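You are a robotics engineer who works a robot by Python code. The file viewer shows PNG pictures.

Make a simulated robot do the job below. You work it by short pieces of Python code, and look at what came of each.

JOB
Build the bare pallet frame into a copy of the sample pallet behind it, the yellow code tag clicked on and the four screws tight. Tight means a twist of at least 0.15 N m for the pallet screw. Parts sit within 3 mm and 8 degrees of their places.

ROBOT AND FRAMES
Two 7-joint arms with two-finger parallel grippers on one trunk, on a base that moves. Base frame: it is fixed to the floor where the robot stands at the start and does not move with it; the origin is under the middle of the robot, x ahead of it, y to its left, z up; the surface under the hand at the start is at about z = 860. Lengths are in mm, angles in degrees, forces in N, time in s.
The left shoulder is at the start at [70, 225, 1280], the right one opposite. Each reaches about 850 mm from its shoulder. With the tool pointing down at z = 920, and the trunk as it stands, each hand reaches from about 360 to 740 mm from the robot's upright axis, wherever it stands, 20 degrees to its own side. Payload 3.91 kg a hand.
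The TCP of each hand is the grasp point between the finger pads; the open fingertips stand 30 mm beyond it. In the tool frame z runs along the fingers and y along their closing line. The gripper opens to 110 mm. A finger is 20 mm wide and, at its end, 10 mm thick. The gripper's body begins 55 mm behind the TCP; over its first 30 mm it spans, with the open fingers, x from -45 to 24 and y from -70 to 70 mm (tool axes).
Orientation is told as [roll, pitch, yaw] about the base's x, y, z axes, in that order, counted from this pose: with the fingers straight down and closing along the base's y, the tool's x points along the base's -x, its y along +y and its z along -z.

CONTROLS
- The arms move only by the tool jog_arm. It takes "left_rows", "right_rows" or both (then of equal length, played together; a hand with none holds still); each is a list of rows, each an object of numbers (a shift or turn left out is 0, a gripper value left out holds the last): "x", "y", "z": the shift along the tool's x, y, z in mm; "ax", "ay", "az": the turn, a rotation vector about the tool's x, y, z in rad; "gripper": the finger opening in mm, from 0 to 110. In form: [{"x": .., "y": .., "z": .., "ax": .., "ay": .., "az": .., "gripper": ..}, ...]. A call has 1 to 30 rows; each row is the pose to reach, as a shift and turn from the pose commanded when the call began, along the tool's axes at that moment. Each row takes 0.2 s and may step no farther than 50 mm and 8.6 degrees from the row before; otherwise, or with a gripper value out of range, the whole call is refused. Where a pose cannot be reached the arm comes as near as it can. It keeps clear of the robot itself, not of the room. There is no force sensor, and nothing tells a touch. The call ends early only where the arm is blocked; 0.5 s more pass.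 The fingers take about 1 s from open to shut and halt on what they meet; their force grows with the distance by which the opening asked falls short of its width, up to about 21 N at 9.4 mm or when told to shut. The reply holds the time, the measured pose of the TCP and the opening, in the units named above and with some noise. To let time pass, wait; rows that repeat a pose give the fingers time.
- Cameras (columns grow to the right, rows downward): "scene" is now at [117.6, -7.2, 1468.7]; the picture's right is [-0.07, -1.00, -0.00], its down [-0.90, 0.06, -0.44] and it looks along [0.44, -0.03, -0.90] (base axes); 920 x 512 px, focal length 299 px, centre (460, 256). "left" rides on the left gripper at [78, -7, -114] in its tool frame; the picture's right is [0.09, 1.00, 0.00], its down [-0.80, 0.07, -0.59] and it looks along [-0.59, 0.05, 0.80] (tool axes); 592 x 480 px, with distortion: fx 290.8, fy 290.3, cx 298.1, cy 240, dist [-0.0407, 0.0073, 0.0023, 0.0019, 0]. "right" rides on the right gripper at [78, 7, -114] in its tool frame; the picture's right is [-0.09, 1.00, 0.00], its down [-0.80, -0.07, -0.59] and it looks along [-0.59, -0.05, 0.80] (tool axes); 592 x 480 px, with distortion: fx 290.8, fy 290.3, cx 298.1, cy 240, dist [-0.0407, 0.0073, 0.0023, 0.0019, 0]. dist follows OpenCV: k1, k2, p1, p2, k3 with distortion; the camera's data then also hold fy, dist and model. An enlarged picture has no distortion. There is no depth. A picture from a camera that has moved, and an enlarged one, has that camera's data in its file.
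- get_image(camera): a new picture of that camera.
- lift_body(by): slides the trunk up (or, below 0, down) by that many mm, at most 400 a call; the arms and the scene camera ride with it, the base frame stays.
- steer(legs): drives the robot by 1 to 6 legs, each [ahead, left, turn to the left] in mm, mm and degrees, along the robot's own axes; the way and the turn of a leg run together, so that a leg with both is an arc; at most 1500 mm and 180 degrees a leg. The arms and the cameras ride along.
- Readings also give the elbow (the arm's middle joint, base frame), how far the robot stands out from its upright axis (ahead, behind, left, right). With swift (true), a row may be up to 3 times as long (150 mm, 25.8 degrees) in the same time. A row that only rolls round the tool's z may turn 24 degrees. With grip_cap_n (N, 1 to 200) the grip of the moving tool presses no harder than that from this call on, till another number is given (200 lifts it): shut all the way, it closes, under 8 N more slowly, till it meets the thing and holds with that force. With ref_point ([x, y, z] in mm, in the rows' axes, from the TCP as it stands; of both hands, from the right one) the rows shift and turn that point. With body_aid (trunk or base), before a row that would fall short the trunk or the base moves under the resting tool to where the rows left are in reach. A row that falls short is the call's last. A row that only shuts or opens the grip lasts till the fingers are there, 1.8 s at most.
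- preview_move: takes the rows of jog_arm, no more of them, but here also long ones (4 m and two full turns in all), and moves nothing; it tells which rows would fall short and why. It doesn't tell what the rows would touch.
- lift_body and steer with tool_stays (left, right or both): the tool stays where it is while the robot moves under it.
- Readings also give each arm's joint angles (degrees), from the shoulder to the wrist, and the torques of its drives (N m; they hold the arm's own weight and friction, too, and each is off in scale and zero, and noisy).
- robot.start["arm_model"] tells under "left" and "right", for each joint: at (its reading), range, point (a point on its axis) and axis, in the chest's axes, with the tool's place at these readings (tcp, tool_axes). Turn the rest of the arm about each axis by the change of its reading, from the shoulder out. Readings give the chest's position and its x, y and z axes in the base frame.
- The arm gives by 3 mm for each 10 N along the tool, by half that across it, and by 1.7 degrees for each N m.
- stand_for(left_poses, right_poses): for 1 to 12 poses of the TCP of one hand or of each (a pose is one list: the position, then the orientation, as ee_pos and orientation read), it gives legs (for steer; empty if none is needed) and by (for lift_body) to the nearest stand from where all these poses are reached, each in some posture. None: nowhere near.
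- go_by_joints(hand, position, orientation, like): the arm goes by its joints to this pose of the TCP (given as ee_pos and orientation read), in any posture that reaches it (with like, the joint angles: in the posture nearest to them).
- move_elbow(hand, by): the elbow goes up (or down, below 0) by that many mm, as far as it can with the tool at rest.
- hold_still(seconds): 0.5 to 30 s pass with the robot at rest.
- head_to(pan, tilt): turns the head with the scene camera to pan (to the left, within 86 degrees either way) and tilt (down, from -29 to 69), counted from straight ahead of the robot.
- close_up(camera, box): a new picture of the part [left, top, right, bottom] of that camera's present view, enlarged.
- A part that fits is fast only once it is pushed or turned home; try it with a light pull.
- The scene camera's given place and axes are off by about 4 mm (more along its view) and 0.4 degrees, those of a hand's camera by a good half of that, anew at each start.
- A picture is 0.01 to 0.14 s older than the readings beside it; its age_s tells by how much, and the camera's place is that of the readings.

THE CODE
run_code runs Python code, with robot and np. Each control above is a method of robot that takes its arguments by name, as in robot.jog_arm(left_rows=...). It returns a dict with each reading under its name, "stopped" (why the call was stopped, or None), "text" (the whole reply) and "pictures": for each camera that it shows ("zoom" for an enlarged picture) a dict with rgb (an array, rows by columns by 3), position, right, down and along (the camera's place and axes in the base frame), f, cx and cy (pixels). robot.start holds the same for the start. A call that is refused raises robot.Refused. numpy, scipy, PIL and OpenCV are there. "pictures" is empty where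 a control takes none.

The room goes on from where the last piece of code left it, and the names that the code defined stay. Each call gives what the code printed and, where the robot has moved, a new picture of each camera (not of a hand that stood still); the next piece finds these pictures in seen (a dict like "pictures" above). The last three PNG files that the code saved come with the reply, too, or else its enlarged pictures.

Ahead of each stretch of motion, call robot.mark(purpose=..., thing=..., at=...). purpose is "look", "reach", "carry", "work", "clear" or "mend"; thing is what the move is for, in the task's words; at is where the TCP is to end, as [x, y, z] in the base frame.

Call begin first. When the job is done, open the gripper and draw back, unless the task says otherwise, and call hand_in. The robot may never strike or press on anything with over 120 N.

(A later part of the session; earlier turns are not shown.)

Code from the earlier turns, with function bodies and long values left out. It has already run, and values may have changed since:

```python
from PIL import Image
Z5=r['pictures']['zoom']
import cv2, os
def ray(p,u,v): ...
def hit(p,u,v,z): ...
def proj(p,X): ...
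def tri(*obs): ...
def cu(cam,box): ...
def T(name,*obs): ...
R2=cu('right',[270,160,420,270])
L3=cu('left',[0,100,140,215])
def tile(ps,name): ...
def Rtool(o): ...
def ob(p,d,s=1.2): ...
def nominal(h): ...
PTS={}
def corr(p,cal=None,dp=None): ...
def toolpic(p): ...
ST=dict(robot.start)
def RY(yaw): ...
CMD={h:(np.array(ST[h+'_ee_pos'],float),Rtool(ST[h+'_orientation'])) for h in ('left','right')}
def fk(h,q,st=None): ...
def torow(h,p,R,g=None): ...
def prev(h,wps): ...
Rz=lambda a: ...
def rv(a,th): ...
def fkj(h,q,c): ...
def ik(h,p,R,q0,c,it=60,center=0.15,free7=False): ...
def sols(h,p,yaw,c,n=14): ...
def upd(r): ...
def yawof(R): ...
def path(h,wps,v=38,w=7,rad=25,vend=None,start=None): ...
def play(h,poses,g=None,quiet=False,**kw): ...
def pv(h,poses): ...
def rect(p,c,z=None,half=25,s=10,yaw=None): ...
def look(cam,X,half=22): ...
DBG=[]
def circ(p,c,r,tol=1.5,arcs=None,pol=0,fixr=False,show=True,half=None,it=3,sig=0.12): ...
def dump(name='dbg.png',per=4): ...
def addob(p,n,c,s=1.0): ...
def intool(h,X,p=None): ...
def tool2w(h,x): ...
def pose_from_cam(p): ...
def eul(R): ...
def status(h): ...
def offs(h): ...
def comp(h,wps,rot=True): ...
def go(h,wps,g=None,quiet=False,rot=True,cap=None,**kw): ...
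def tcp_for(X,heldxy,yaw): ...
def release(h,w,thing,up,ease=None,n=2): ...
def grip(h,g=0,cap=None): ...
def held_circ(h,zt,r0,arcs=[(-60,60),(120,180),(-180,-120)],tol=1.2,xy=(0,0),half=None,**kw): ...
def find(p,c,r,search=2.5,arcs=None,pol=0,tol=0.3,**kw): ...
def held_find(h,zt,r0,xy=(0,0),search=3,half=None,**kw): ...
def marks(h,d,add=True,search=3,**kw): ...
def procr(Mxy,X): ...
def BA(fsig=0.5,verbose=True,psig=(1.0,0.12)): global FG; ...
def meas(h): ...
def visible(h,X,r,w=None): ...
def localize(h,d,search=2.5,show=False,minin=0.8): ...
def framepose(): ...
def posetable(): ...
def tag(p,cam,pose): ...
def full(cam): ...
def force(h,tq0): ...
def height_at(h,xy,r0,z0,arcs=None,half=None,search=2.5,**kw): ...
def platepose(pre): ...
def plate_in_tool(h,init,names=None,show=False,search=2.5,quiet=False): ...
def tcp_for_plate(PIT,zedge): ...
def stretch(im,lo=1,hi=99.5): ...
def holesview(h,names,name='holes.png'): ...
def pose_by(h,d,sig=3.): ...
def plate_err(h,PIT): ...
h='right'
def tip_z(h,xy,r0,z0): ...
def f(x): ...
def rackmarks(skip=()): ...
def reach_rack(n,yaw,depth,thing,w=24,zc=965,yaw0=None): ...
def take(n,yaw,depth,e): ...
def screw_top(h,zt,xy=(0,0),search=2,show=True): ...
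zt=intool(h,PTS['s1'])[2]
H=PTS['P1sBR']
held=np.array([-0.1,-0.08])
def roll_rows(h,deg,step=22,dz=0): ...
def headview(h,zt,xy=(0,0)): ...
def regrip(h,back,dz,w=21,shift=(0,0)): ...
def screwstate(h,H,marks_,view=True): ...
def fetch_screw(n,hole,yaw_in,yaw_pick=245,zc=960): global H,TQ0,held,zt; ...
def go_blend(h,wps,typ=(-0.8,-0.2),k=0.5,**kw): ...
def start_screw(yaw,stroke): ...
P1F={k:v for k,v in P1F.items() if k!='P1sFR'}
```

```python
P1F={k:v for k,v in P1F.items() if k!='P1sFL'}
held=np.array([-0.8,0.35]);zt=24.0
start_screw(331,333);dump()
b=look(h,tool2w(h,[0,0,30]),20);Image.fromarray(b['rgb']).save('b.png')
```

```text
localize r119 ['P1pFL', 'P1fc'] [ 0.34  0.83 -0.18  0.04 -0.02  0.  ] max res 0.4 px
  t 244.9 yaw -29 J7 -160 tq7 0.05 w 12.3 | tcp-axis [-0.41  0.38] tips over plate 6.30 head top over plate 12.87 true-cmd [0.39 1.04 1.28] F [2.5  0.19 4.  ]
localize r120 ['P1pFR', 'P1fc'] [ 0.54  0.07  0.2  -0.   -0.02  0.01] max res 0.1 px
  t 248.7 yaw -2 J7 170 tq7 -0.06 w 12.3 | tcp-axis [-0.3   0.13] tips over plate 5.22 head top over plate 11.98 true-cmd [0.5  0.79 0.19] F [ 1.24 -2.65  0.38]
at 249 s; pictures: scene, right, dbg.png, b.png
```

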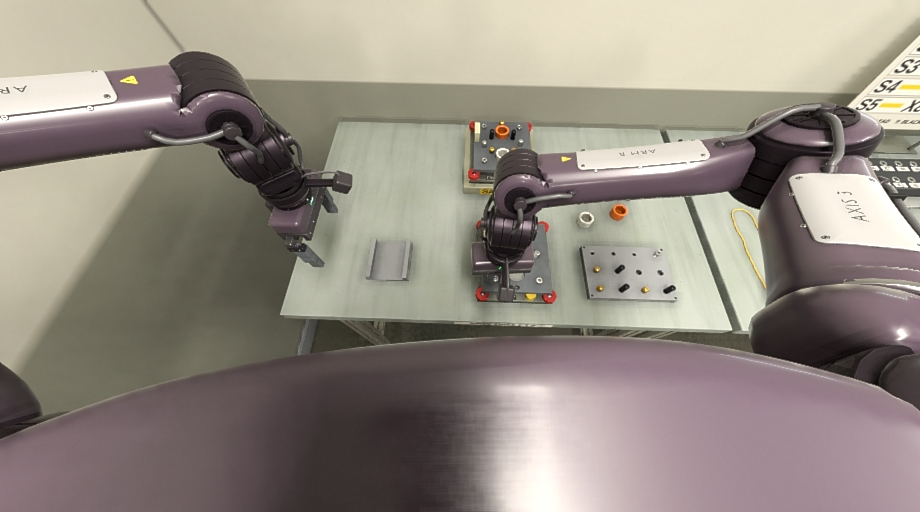

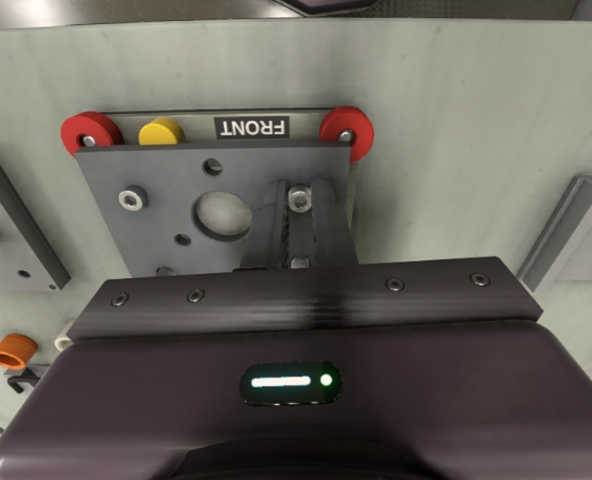

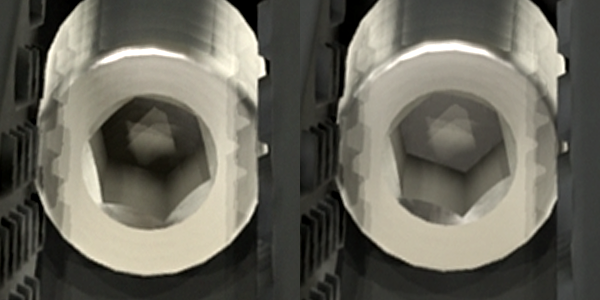

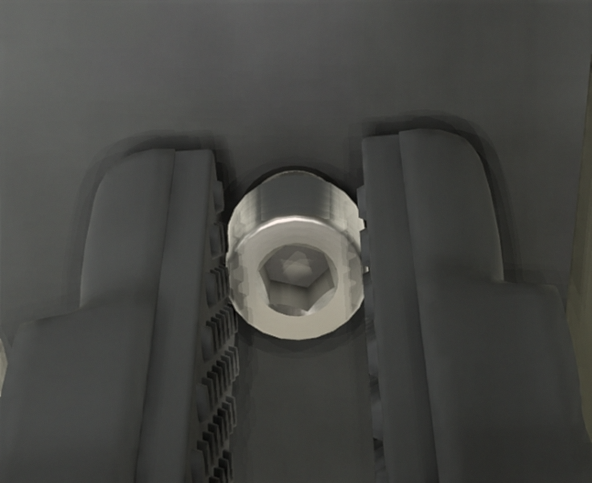

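```python
for k in range(3):
    regrip(h,335 if k==0 else 332,-1.1);screwstate(h,H,P1F)
    play(h,roll_rows(h,332),quiet=True);tp,hd=screwstate(h,H,P1F)
dump(per=3)
```

```text
localize r121 ['P1fc'] [ 0.77  1.22 -0.38  0.05 -0.02  0.03] max res 0.3 px
  t 254.1 yaw -27 J7 -157 tq7 0.01 w 12.2 | tcp-axis [-0.97  0.8 ] tips over plate 5.77 head top over plate 11.56 true-cmd [-0.17  1.46  1.84] F [-0.61  1.77  4.19]
localize r122 ['P1pFR', 'P1fc'] [ 0.03  0.64 -0.03  0.02 -0.01 -0.02] max res 0.6 px
  t 257.9 yaw 1 J7 167 tq7 -0.03 w 11.6 | tcp-axis [ 0.25 -0.05] tips over plate 4.26 head top over plate 10.75 true-cmd [1.05 0.61 0.33] F [4.25 0.02 1.1 ]
localize r123 ['P1fc'] [ 0.53  0.95 -0.33  0.04 -0.02  0.02] max res 0.2 px
  t 263.0 yaw -27 J7 -157 tq7 -0.02 w 12.3 | tcp-axis [-0.75  0.74] tips over plate 4.22 head top over plate 10.64 true-cmd [0.04 1.4  1.39] F [-1.22  0.42  3.42]
localize r124 ['P1pFR', 'P1fc'] [ 0.68  0.49  0.18  0.01 -0.03 -0.05] max res 1.0 px
  t 267.2 yaw 1 J7 166 tq7 0.02 w 11.9 | tcp-axis [-0.58  0.16] tips over plate 2.74 head top over plate 9.43 true-cmd [ 0.21  0.82 -0.09] F [ 2.61 -0.88 -9.68]
localize r125 ['P1fc'] [-0.09  0.72 -0.43  0.04  0.01  0.01] max res 0.1 px
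  t 272.7 yaw -27 J7 -157 tq7 -0.03 w 12.0 | tcp-axis [-0.73  0.72] tips over plate 3.85 head top over plate 9.50 true-cmd [0.07 1.38 2.12] F [-2.64 -3.43 12.62]
localize r126 ['P1pFR', 'P1fc'] [ 0.11  0.66 -0.55  0.04  0.01 -0.01] max res 0.4 px
  t 276.5 yaw 1 J7 166 tq7 0.02 w 11.8 | tcp-axis [-0.6  0.3] tips over plate 2.69 head top over plate 8.55 true-cmd [0.2  0.96 0.96] F [ 2.16 -2.7  -0.55]
at 276 s; pictures: scene, dbg.png
```

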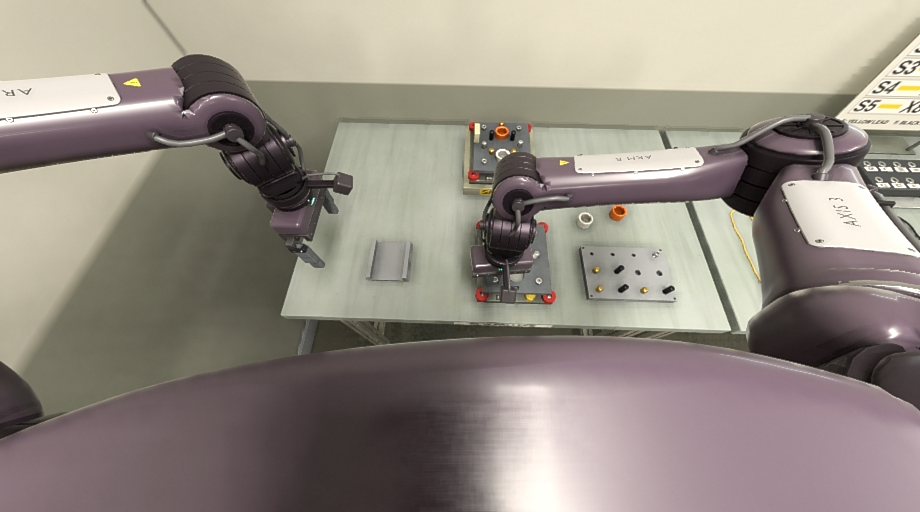

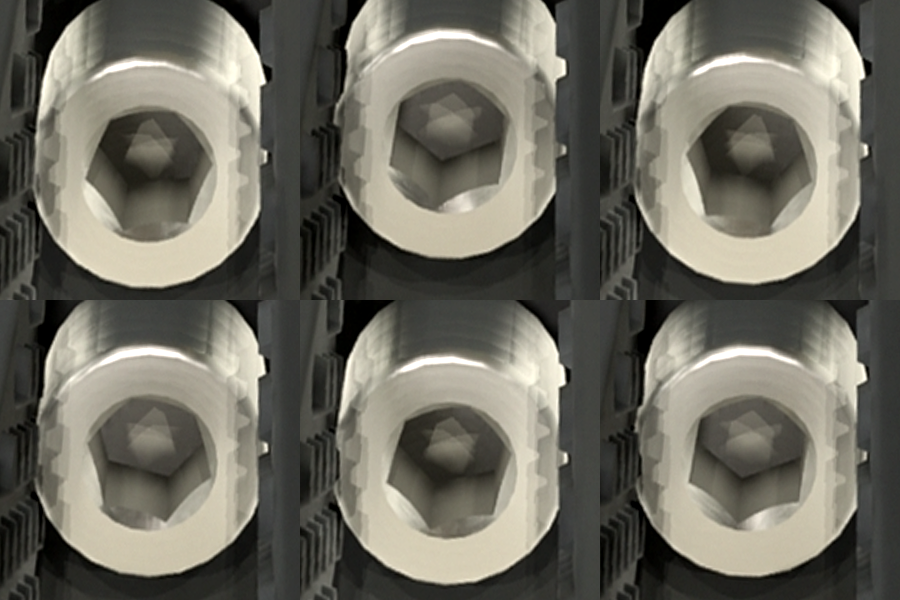

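```python
release(h,24,'screw',35,ease=0)
tp=fetch_screw('s4','P1sBL',172,yaw_pick=110)
```

```text
localize r128 ['rc2'] [-0.7   0.12  0.07  0.01  0.03  0.01] max res 0.1 px
right t 282.3 true [ 402.38 -498.1   913.95] [  0.06  -0.39 109.66] w 24.0 | true-cmd [-2.15  0.59  2.11] [ 0.42  0.05 -0.19] | read-cmd [-0.63 -0.12  1.66] 
    q [85.1, 76.8, -116.3, 85.5, -58.9, 1.3, -10.3] tq [11.19, 2.04, 6.31, -0.32, -0.11, -0.02, 0.03] chest z 1343.5 stopped None
s4 in tool [ 0.81 -2.83 23.47]
head [ 0.64 -2.91 23.47] r 6.41 inl 0.88
localize r129 ['rc2'] [-0.7   0.05  0.06  0.    0.03  0.01] max res 0.1 px
width 11.7
head [ 0.2  -0.12 22.2 ] r 6.39 inl 0.72
localize r131 ['P1pBR', 'P1bc'] [ 0.72 -0.92 -0.5  -0.03 -0.05 -0.04] max res 1.1 px
right t 287.7 true [ 481.85 -114.96  953.44] [  0.14   0.02 171.89] w 11.7 | true-cmd [-1.69  2.18  1.89] [ 0.13 -0.09 -0.24] | read-cmd [-2.33  1.64  1.65] 
    q [89.2, 27.0, -111.9, 91.0, -67.7, -1.5, -18.1] tq [18.42, 0.88, 6.75, 0.24, -0.1, -0.04, 0.05] chest z 1339.3 stopped None
head [ 0.11  0.17 22.2 ] r 6.20 inl 0.79
rim at [ 0.08  0.39 45.8 ] -> if upright [ 0.11  0.39 45.73] inl 1.00
tip [-0.01  0.38 46.  ] err [-0.93  0.2   6.21]
at 288 s; pictures: scene, right, b.png, dbg.png
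```

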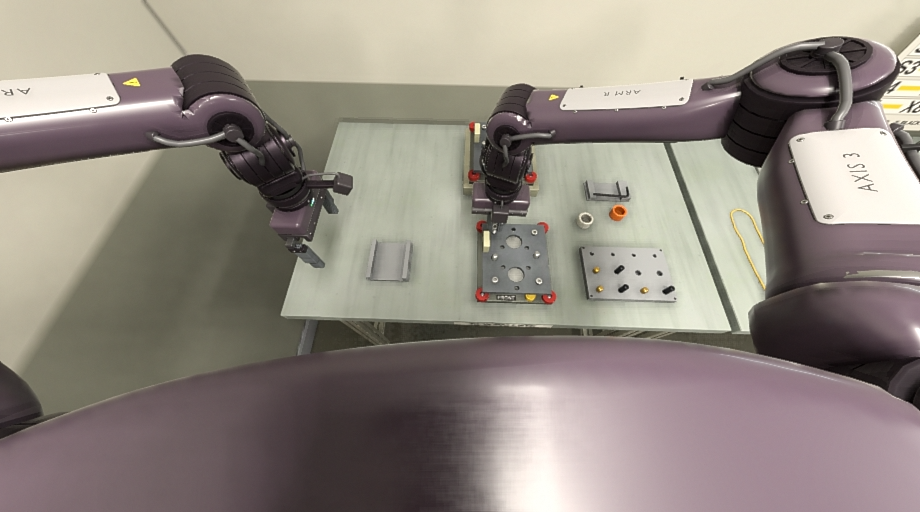

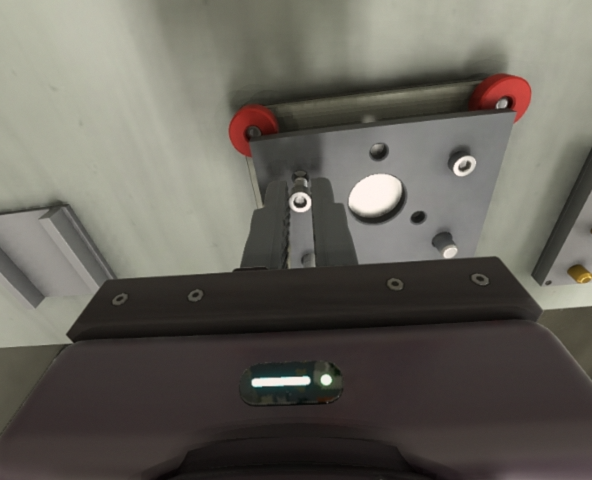

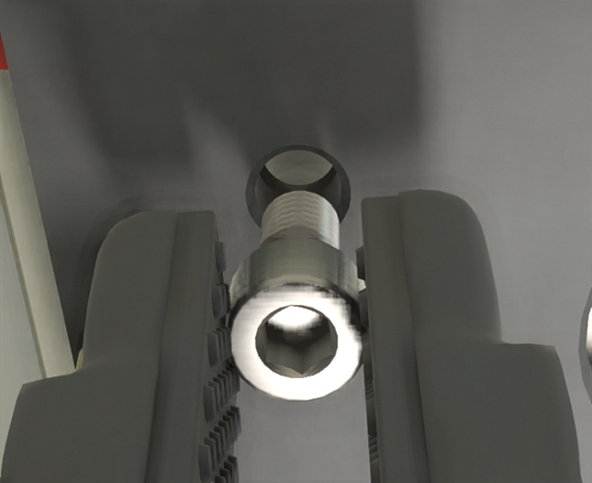

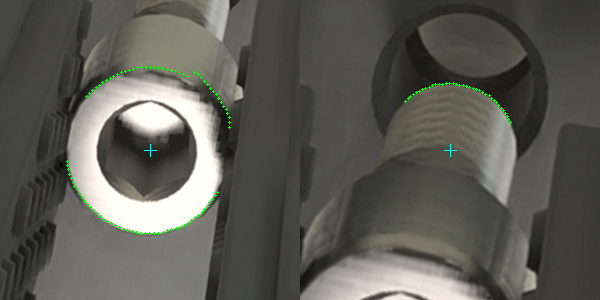

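```python
P1F={k:v for k,v in P1F.items() if k!='P1sBL'}
held=np.array([-0.15,0.2]);zt=22.6
t=tcp_for(H,held,172);zc=H[2]+14.3+zt
go_blend(h,[(*t,zc+11.5,172),(*t,zc-1.2,172)],v=3.5,rad=1,typ=(-1.0,0.8))
tp,hd=screwstate(h,H,P1F)
if tp<8:
    robot.mark(purpose='work',thing='screw',at=[float(H[0]),float(H[1]),936])
    play(h,roll_rows(h,86,step=15),quiet=True);screwstate(h,H,P1F)
dump()
b=look(h,tool2w(h,[0,0,30]),32);Image.fromarray(b['rgb']).save('b.png')
```

```text
localize r132 ['P1pBR', 'P1bc'] [-0.07 -0.83 -0.09 -0.02 -0.01 -0.05] max res 1.0 px
  t 289.4 yaw 172 J7 -19 tq7 -0.05 w 11.7 | tcp-axis [ 0.3  -0.03] tips over plate 5.94 head top over plate 12.05 true-cmd [-1.22  1.29  3.13] F [-1.58 -3.46  7.55]
localize r133 ['P1pBR', 'P1pBL', 'P1pFL', 'P1bc', 'P1bushB', 'P1bushF'] [ 0.13 -0.64 -0.69 -0.02  0.01 -0.09] max res 0.7 px
  t 291.2 yaw 86 J7 61 tq7 0.02 w 11.7 | tcp-axis [0.18 0.04] tips over plate 5.21 head top over plate 12.18 true-cmd [-1.34  1.35  2.4 ] F [ 0.68 -4.4   2.7 ]
at 291 s; pictures: scene, right, dbg.png, b.png
```

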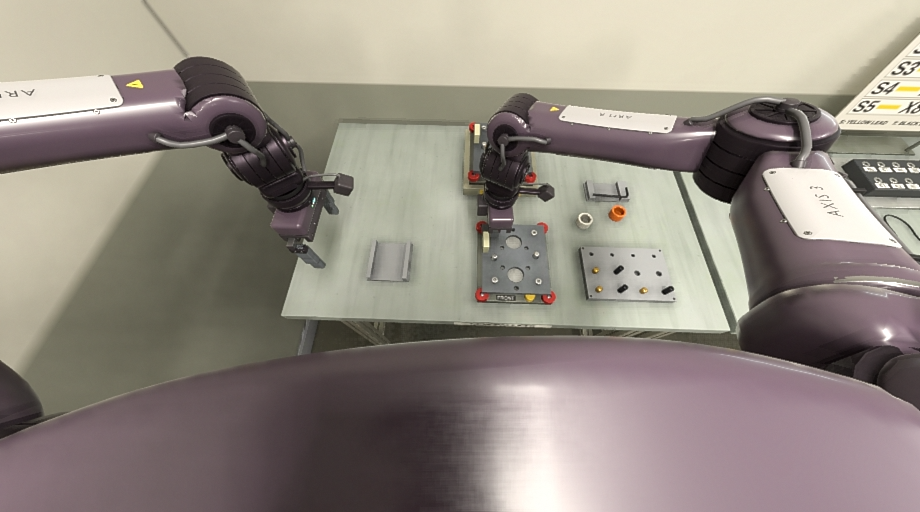

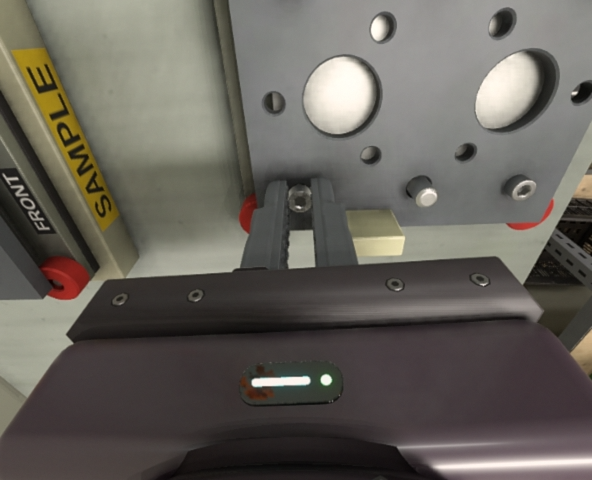

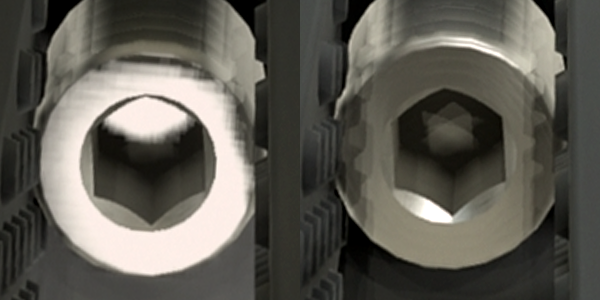

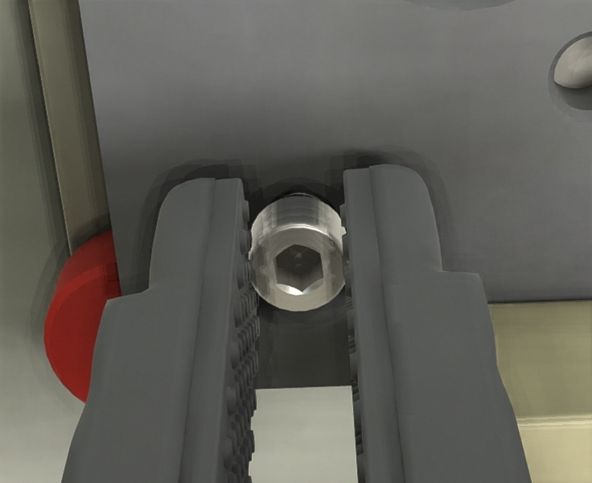

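```python
Kend,e1=tri((corr(Z5),274,162),(corr(R2),341,305),(corr(L3),297,316));Ktip,e2=tri((corr(Z5),477,121),(corr(R2),94,357),(corr(L3),75,334));print(Kend,e1,Ktip,e2,PTS['key6'])
release(h,22,'screw',35,ease=0.8)
p,R=meas(h);K=PTS['key6']
robot.mark(purpose='reach',thing='hex key',at=[float(K[0]),float(K[1]),902])
ps=path(h,comp(h,[(p[0],p[1],978,86),(K[0],K[1]+8,978,84),(K[0],K[1]+8,950,84)]),v=36,rad=20)
play(h,ps,g={5:30})
kp=look(h,K+[10,0,0],55);Image.fromarray(cv2.resize(kp['rgb'],None,fx=1.6,fy=1.6,interpolation=cv2.INTER_CUBIC)).save('k.png')
kq=look(h,Ktip+[-15,0,0],24);Image.fromarray(stretch(kq['rgb'])).save('k2.png')
ks=look('scene',K+[10,0,0],50);Image.fromarray(ks['rgb']).save('k3.png')
```

```text
[ 594.47 -398.51  878.77] [0.74, 0.15, 0.62] [ 610.66 -494.84  879.22] [0.46, 0.21, 0.28] [ 586.34 -445.37  882.09]
right t 296.3 true [ 586.5  -436.32  951.08] [-0.35  0.11 84.16] w 29.6 | true-cmd [-0.29  0.99  1.64] [-0.   -0.13 -0.01] | read-cmd [ 0.22 -0.1   0.77] 
    q [85.4, 40.6, -113.6, 45.2, -67.5, 15.4, 14.3] tq [19.61, 0.75, 4.13, -2.54, -0.12, 0.03, -0.01] chest z 1339.8 stopped None
at 296 s; pictures: scene, right, k.png, k2.png, k3.png
```

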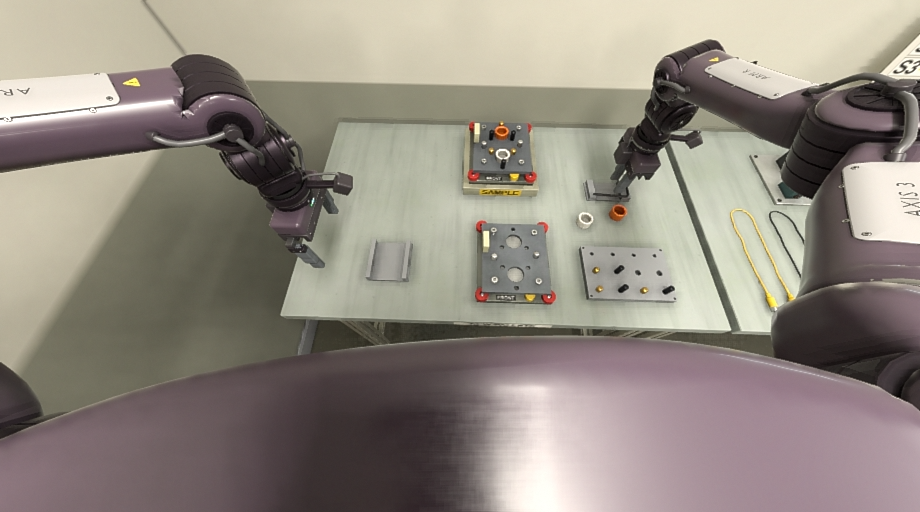

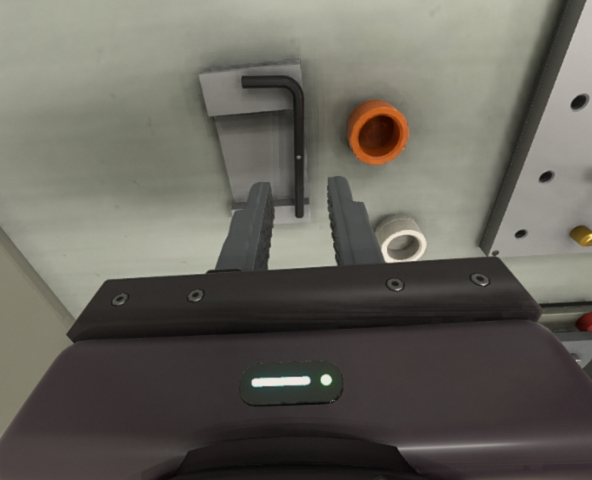

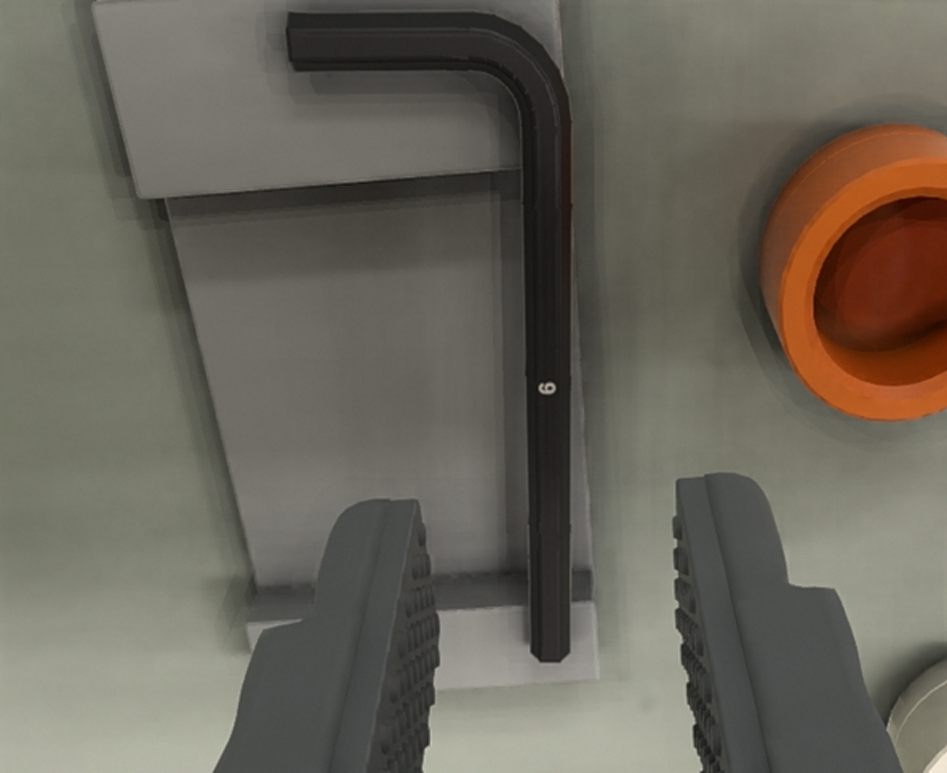

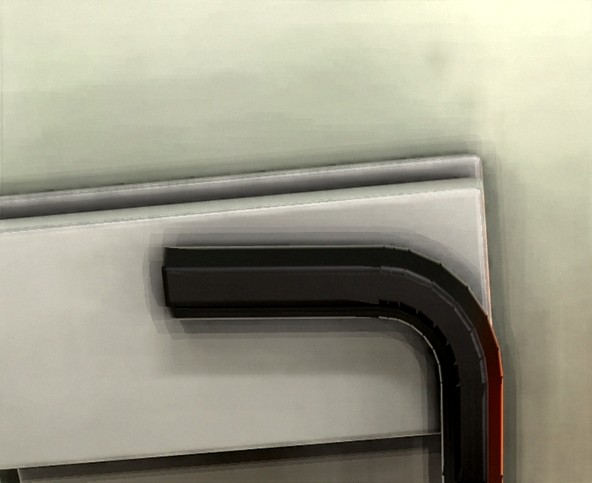

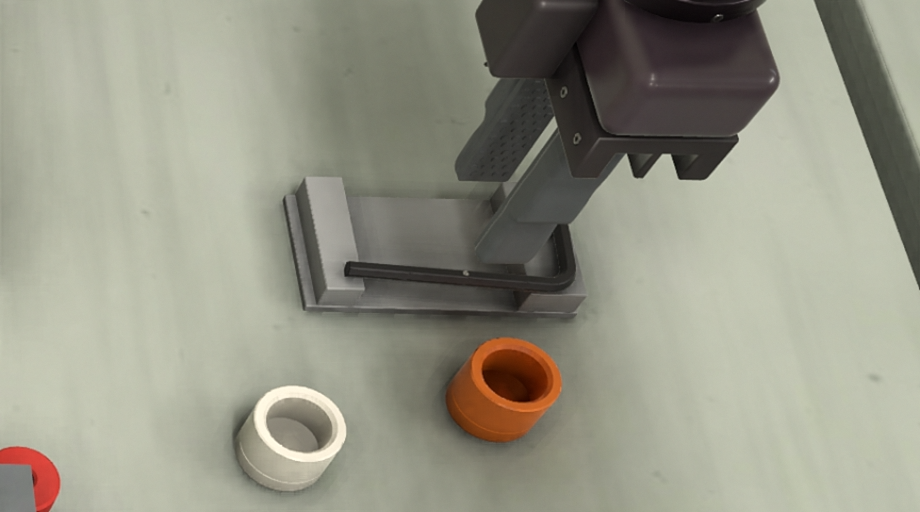

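```python
KP0=look(h,K+[10,-5,0],68)
c_=np.array([595,-445,879.]);im=rect(KP0,c_,half=60,s=8);Image.fromarray(im).save('k.png')
g=cv2.cvtColor(im,cv2.COLOR_RGB2GRAY);m=(g<62).astype(np.uint8);n_,lab,st_,_=cv2.connectedComponentsWithStats(m);k=lab[int(479.5-(586.3-595)*8),int(479.5-(-430+445)*8)];k=k if k else lab[530,400]
vv,uu=np.nonzero(lab==k);XY=np.stack([c_[0]-(vv-479.5)/8,c_[1]-(uu-479.5)/8],1)
la=XY[(XY[:,1]>-475)&(XY[:,1]<-405)];a=np.polyfit(la[:,1],la[:,0],1);Lk=np.array([a[0],1,0]);Lk/=np.linalg.norm(Lk);Sk=np.array([Lk[1],-Lk[0],0])
s_=XY@Sk[:2];l_=XY@Lk[:2];s0=np.mean(la@Sk[:2]);l0=np.mean(l_[(s_>s0+14)&(s_<s0+28)])
KO=np.r_[s0*Sk[:2]+l0*Lk[:2],879.];print('O',KO,'L',Lk,np.degrees(np.arctan2(Lk[1],Lk[0])),'long',l_.max()-l0,'short',s_.max()-s0,'width',np.ptp(la@Sk[:2]))
cB=np.array(ST['chest position'])+[-25,-100,0]
def Rhand(az):
    a=np.array([np.cos(np.radians(az)),np.sin(np.radians(az)),0]);x=np.array([0,0,1.]);return np.stack([x,np.cross(a,x),a],1)
qR=np.array(ST['right_joint angles']);qL=np.array(ST['left_joint angles'])
for O in ([520,-150,1090],[560,-150,1090],[520,-100,1120],[560,-200,1060]):
  for az in (20,40,60,80):
    O=np.array(O,float);Rr=Rhand(az);pr_=O-[0,0,52]-20*Rr[:,2]
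    q=qR.copy();st=(np.array([587,-540,990.]),RY(80));mm=99
    ps=path('right',[(*pr_,Rr)],start=st)
    for p,R in ps[::2]+[ps[-1]]:
        q,e,m,el=ik('right',p,R,q,cB,it=16,center=0.5);mm=min(mm,m if e<1 else -e)
    S_=-Rr[:,1];yl=np.degrees(np.arctan2(S_[1],S_[0]));ql,el_,ml,_=ik('left',O+[0,0,10]+6*S_,RY(yl),qL,cB,center=1)
    print(O,az,len(ps),'R',np.round(q),'min margin',round(mm),'elbow',np.round(el),'| L yaw',round(yl),np.round(ql),round(el_,1),round(ml))
```

```text
O [ 588.55 -481.24  879.  ] L [0.05 1.   0.  ] 87.40740335538749 long 85.57642487027681 short 44.240703368292316 width 48.750031151821645
[ 520. -150. 1090.] 20 22 R [  47.   40. -107.  103.   64.  -24. -135.] min margin -6 elbow [ 221. -500. 1172.] | L yaw 110 [ 106.   -6. -115.   61.  -74.   27.  -92.] 0.0 10
[ 520. -150. 1090.] 40 24 R [  48.   51. -101.  102.   41.   -2. -123.] min margin 14 elbow [ 198. -542. 1202.] | L yaw 130 [ 106.   -6. -114.   61.  -75.   26.  -73.] 0.0 9
[ 520. -150. 1090.] 60 26 R [  52.   53.  -97.   94.   26.   23. -117.] min margin 14 elbow [ 200. -550. 1217.] | L yaw 150 [ 105.   -6. -113.   61.  -76.   25.  -53.] 0.0 8
[ 520. -150. 1090.] 80 28 R [  58.   47.  -97.   79.   16.   49. -114.] min margin 14 elbow [ 230. -530. 1222.] | L yaw 170 [ 105.   -6. -112.   60.  -77.   24.  -33.] 0.0 7
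[ 560. -150. 1090.] 20 22 R [  55.   37. -111.   96.   61.  -27. -126.] min margin 0 elbow [ 247. -489. 1191.] | L yaw 110 [ 105.  -14. -125.   45.  -72.   37.  -99.] 0.0 9
[ 560. -150. 1090.] 40 24 R [  52.   47. -101.   95.   39.   -1. -118.] min margin 14 elbow [ 218. -529. 1205.] | L yaw 130 [ 103.  -14. -120.   43.  -76.   33.  -83.] 0.0 8
[ 560. -150. 1090.] 60 26 R [  54.   48.  -97.   86.   26.   26. -113.] min margin 14 elbow [ 221. -532. 1214.] | L yaw 150 [ 103.  -14. -119.   43.  -77.   32.  -63.] 0.0 7
[ 560. -150. 1090.] 80 28 R [  59.   41.  -97.   69.   18.   53. -109.] min margin 14 elbow [ 251. -505. 1217.] | L yaw 170 [ 103.  -14. -119.   42.  -78.   32.  -43.] 0.0 6
[ 520. -100. 1120.] 20 22 R [ 105.  -13. -147.  106.  -53.  -91.   30.] min margin -59 elbow [ 332. -247. 1398.] | L yaw 110 [ 110.    3. -113.   70.  -77.   26.  -94.] 0.0 7
[ 520. -100. 1120.] 40 24 R [  53.   45. -103.  106.   41.  -10. -125.] min margin 13 elbow [ 224. -523. 1203.] | L yaw 130 [ 109.    3. -112.   70.  -78.   25.  -74.] 0.0 6
[ 520. -100. 1120.] 60 26 R [  55.   49.  -97.   98.   24.   15. -117.] min margin 14 elbow [ 219. -537. 1219.] | L yaw 150 [ 109.    3. -111.   70.  -78.   25.  -54.] 0.0 6
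[ 520. -100. 1120.] 80 28 R [  60.   45.  -96.   85.   13.   41. -114.] min margin 14 elbow [ 243. -520. 1227.] | L yaw 170 [ 109.    3. -110.   70.  -79.   24.  -34.] 0.0 5
[ 560. -200. 1060.] 20 22 R [  46.   43. -104.   94.   57.  -17. -125.] min margin 13 elbow [ 211. -514. 1177.] | L yaw 110 [ 108.  -23. -147.   44.  -44.   55.  -74.] 25.8 0
[ 560. -200. 1060.] 40 24 R [  48.   50. -100.   90.   41.    7. -116.] min margin 14 elbow [ 198. -541. 1200.] | L yaw 130 [ 108.  -23. -147.   45.  -44.   54.  -54.] 27.1 0
[ 560. -200. 1060.] 60 26 R [  51.   49.  -96.   79.   29.   34. -111.] min margin 14 elbow [ 208. -538. 1207.] | L yaw 150 [ 108.  -23. -147.   45.  -45.   54.  -34.] 28.1 0
[ 560. -200. 1060.] 80 28 R [  55.   41.  -96.   60.   23.   61. -107.] min margin 14 elbow [ 243. -505. 1204.] | L yaw 170 [ 108.  -23. -147.   45.  -45.   54.  -14.] 30.6 0
at 296 s; pictures: k.png
```

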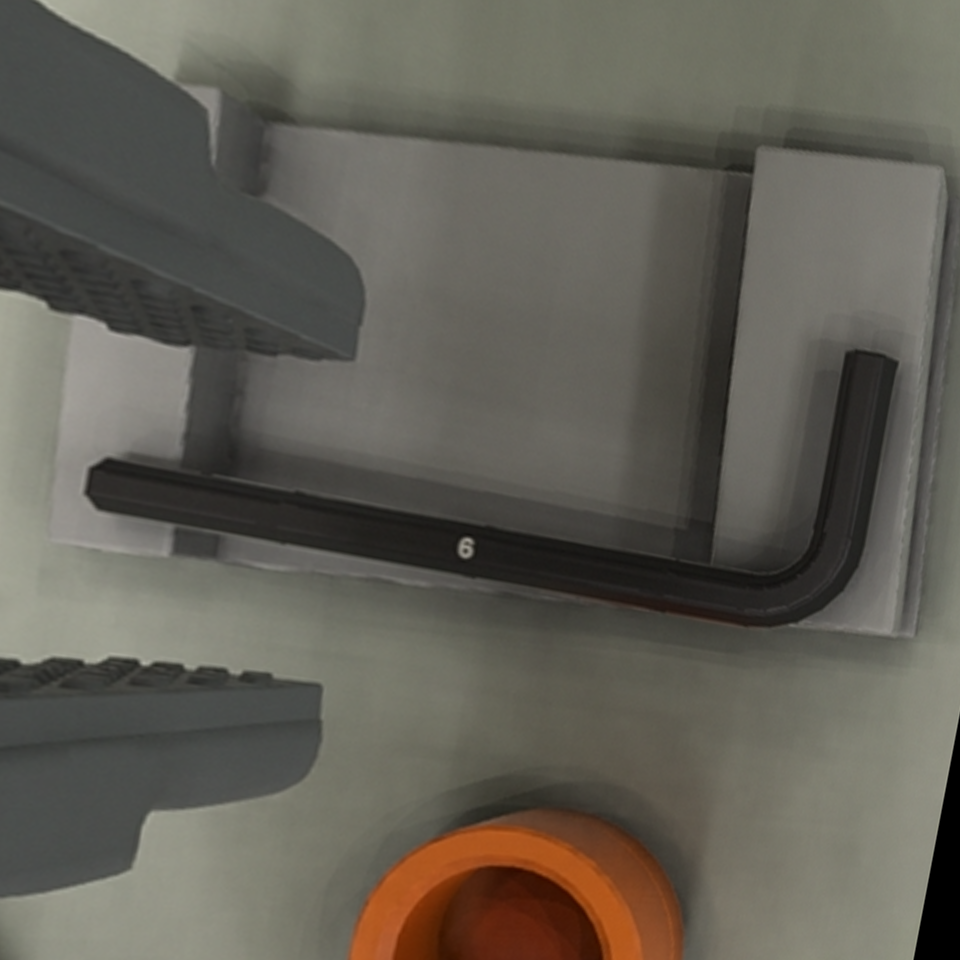

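```python
KO=np.array([578.2,-488.4,879.]);ya=80.1;Lk=np.array([np.cos(np.radians(ya)),np.sin(np.radians(ya)),0]);Sk=np.array([Lk[1],-Lk[0],0]);KL=91.9;KS=32.8
# keep the rest's corners and the bushes as landmarks for putting it back
for n,r0 in (('orange',18),('white',18)):
    q=look(h,PTS[n],26);c,r,i=find(q,PTS[n],r0,search=3,tol=0.6,arcs=[(-70,70)] if n=='white' else None);print(n,PTS[n],c-PTS[n],r,i)
KG=KO+52*Lk;print(KG)
go(h,[(KG[0],KG[1],925,ya),(KG[0],KG[1],899.5,ya)],g=20,v=13,rad=8)
print('key in tool',intool(h,KG));dump()
def draw(p,segs,col=(0,255,0),im=None):
    q=corr(p);im=p['rgb'].copy() if im is None else im
    for a,b in segs:cv2.line(im,tuple(int(round(v*16)) for v in proj(q,a)),tuple(int(round(v*16)) for v in proj(q,b)),col,1,cv2.LINE_AA,4)
    return im
kp=look(h,KG,45);Image.fromarray(draw(kp,[(KO,KO+KL*Lk),(KO,KO+KS*Sk)])).save('k.png')
```

```text
orange [ 533.94 -449.6   882.84] [0.18 1.33 0.  ] 18.077289566446535 0.9583333333333334
white [ 517.75 -358.19  882.79] [-0.7   3.33  0.  ] 17.804928743313766 0.44680851063829785
[ 587.14 -437.17  879.  ]
right t 298.3 true [ 588.72 -436.64  897.8 ] [ 0.08 -0.05 80.01] w 19.7 | true-cmd [ 1.29  1.52 -0.06] [ 0.06 -0.06 -0.09] | read-cmd [ 1.27  1.26 -0.16] 
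    q [77.5, 33.6, -114.1, 32.2, -63.2, 19.3, 15.5] tq [20.33, 2.83, 2.64, -2.76, -0.07, 0.01, 0.0] chest z 1339.8 stopped None
key in tool [ 0.82  1.43 18.8 ]
at 298 s; pictures: scene, right, dbg.png, k.png
```

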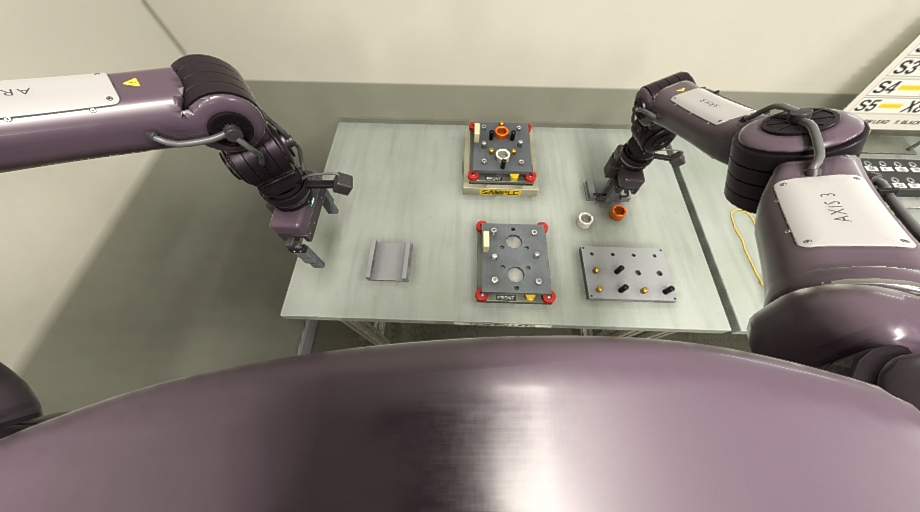

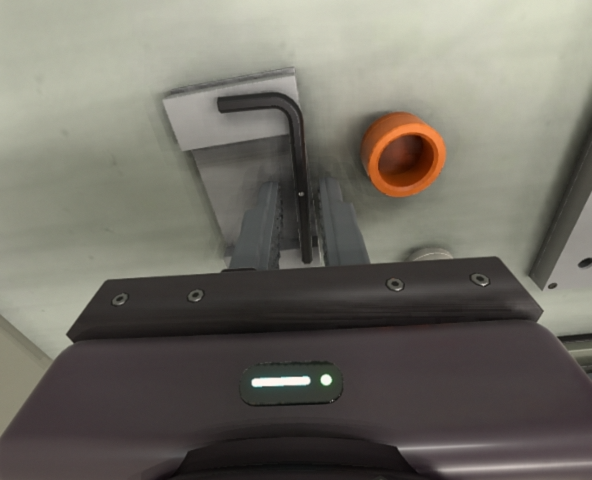

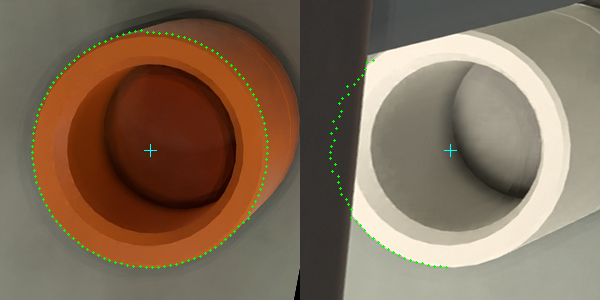

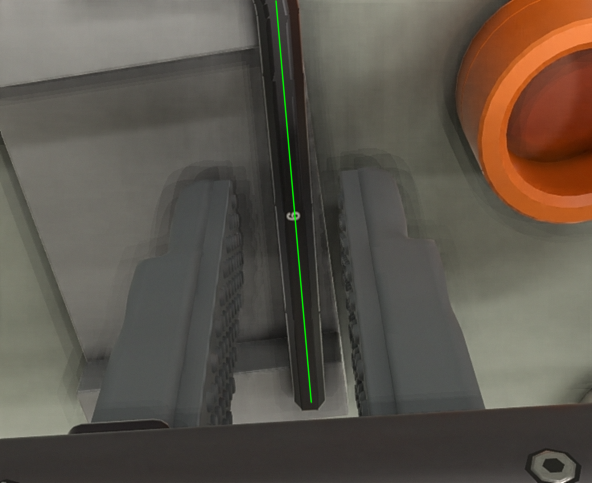

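```python
pc_,Rc_=CMD[h];p1=pc_+Rc_[:,1]*1.2+[0,0,1.0]
play(h,[(p1,Rc_),(p1,Rc_)],g={1:0})
t_,R_=meas(h);KPICK=(t_.copy(),R_.copy());Oin=intool(h,KO);Oin[1]=0;print('O in tool',Oin)
def keysegs(h,O,Ld,Sd):return [(tool2w(h,O),tool2w(h,O+KL*Ld)),(tool2w(h,O),tool2w(h,O+KS*Sd))]
robot.mark(purpose='carry',thing='hex key',at=[480,-200,1010])
pc_,Rc_=CMD[h]
play(h,path(h,[(*(pc_+[-10,0,90]),Rc_)],v=22))
KH0=look(h,tool2w(h,Oin+[-30,0,0]),52);Image.fromarray(cv2.resize(draw(KH0,keysegs(h,Oin,np.array([-1.,0,0]),np.array([0,-1.,0]))),None,fx=1.5,fy=1.5)).save('k.png')
```

```text
right t 299.2 true [ 586.14 -436.12  900.31] [ 0.28 -0.16 80.04] w 5.9 | true-cmd [-0.11  1.83  1.45] [ 0.2   0.12 -0.06] | read-cmd [0.35 1.65 0.34] 
    q [77.9, 34.7, -113.5, 34.2, -63.4, 18.4, 15.9] tq [19.65, 2.45, 2.87, -2.58, -0.07, 0.08, -0.02] chest z 1339.8 stopped None
O in tool [52.92  0.   21.16]
right t 301.6 true [ 577.   -437.23  989.63] [ 0.17 -0.1  79.97] w 5.9 | true-cmd [0.75 0.72 0.76] [ 0.13  0.02 -0.14] | read-cmd [ 0.65 -0.35 -0.16] 
    q [91.0, 45.2, -113.4, 53.1, -71.9, 13.9, 19.9] tq [18.87, 0.12, 4.89, -2.24, -0.01, 0.02, -0.01] chest z 1339.9 stopped None
at 302 s; pictures: scene, right, k.png
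```

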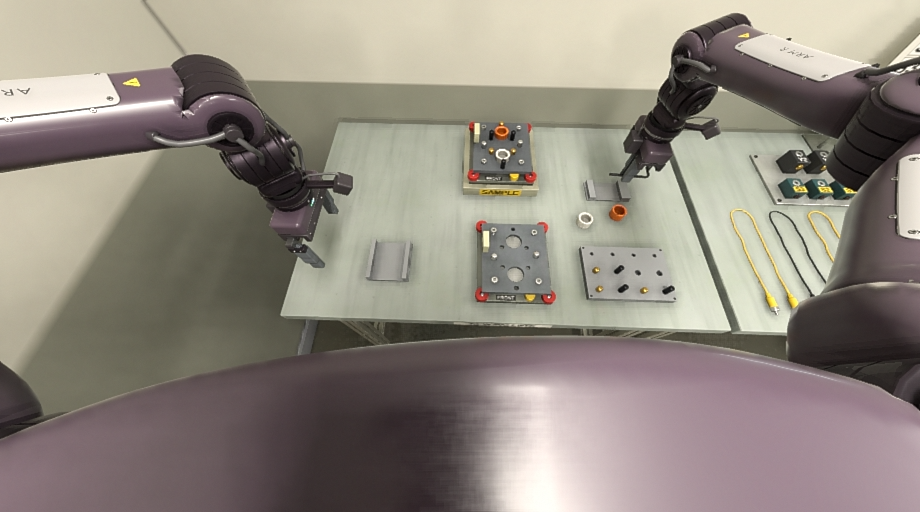

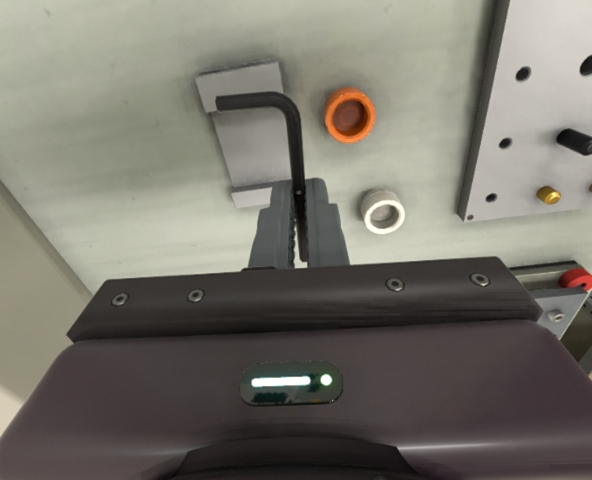

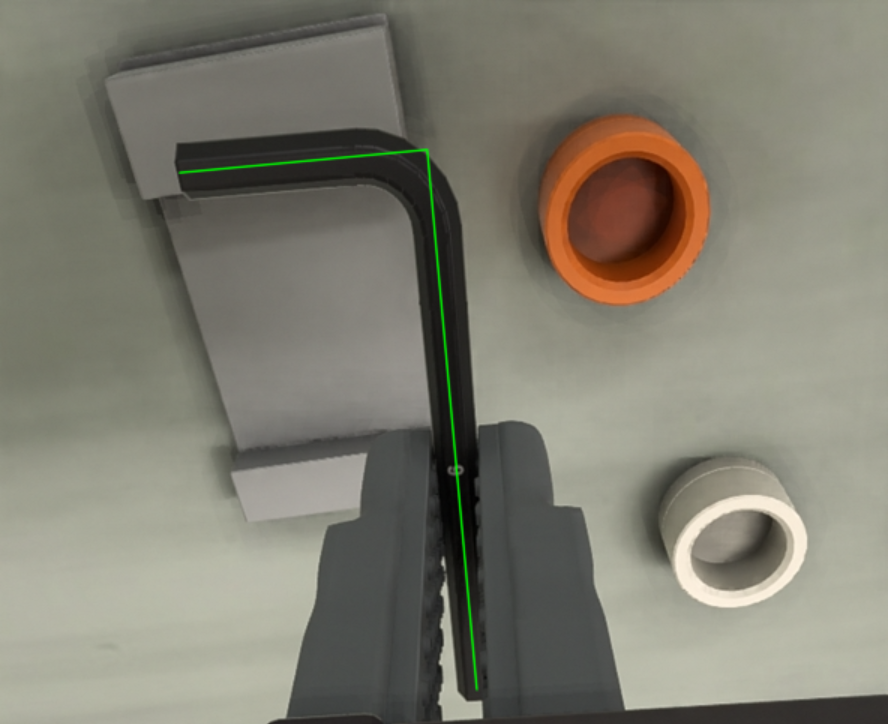

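```python
for n,r0 in (('orange',18),('white',18),('rc1',2.96),('g1',3.45)):
    q=look(h,PTS[n],r0+8);c,r,i=find(q,PTS[n],r0,search=3,tol=0.5);print(n,c-PTS[n],r,i)
    if i>0.8:addob(q,n,c,1.5)
DBG.clear()
sc=full('scene');nS=0
for n,r0 in list(P1F.items())+[('orange',18),('white',18)]:
    q=look('scene',PTS[n],r0+12);c,r,i=find(q,PTS[n],r0,search=3,tol=0.5,sig=0.3,show=False);print('scene',n,(c-PTS[n])[:2],'%.2f %.2f'%(r,i))
print(ST['robot x, y, heading'])
o0=np.array(ST['robot x, y, heading']);rd0={k:np.array(ST[k+'_ee_pos'])-CMD[k][0] for k in CMD}
robot.mark(purpose='carry',thing='hex key',at=[480,-215,1010])
r=robot.steer(legs=[[-22,-100,0]]);upd(r);print(r['text'])
```

```text
orange [ 1.07 -0.08  0.  ] 18.049390469609946 0.975
white [0.59 1.53 0.  ] 18.101590687267656 0.9333333333333333
rc1 [ 1.26 -0.77  0.  ] 2.989345869539053 1.0
g1 [0.37 0.86 0.  ] 3.613954105066013 0.8333333333333334
scene P1pBR [-0.21  0.98] 5.11 0.65
scene P1pFR [-0.29  0.79] 5.15 0.64
scene P1pBL [-0.09  1.1 ] 4.76 0.68
scene P1pFL [-0.1   0.82] 4.74 0.93
scene P1bc [0.01 1.27] 4.78 0.77
scene P1fc [-0.49  0.4 ] 5.07 0.72
scene P1bushB [0.04 1.15] 18.34 0.93
scene P1bushF [-0.03  0.64] 18.38 0.93
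scene orange [1.05 0.69] 17.91 0.82
scene white [0.45 1.47] 18.04 0.90
[2.0, 6.2, 0.1]
time_s: 303.4
left_ee_pos: [411.3, 128.5, 1038.7]
left_orientation: [-0.2, 0.1, 83.9]
left_width: 109.7
left_joint angles: [108.7, 51.4, -120.3, 113.8, -70.9, 4.3, -125.9]
left_joint torques: [13.75, -2.56, 5.66, -1.29, 0.13, -0.06, -0.04]
left_elbow: [242.3, 351.3, 1392.8]
right_ee_pos: [553.4, -537.7, 988.7]
right_orientation: [0.1, 0.0, 79.9]
right_width: 5.9
right_joint angles: [91.1, 45.2, -113.4, 53.0, -71.9, 14.0, 19.8]
right_joint torques: [18.84, -0.37, 5.03, -2.22, -0.16, 0.06, 0.06]
right_elbow: [270.8, -526.0, 1339.9]
trunk travel left (down, up): [-835.0, 105.0]
robot x, y, heading: [-21.7, -98.9, -0.3]
stands out: [636.0, 265.0, 523.0, 541.0]
chest position: [-16.3, -100.0, 1339.3]
chest axes: [[1.0, -0.0027, -0.0042], [0.0027, 1.0, 0.0018], [0.0042, -0.0018, 1.0]]
head pan, tilt: [-3.7, 63.7]
at 303 s; pictures: scene, right, left, 1054_zoom.png, 1055_zoom.png, 1056_zoom.png
```

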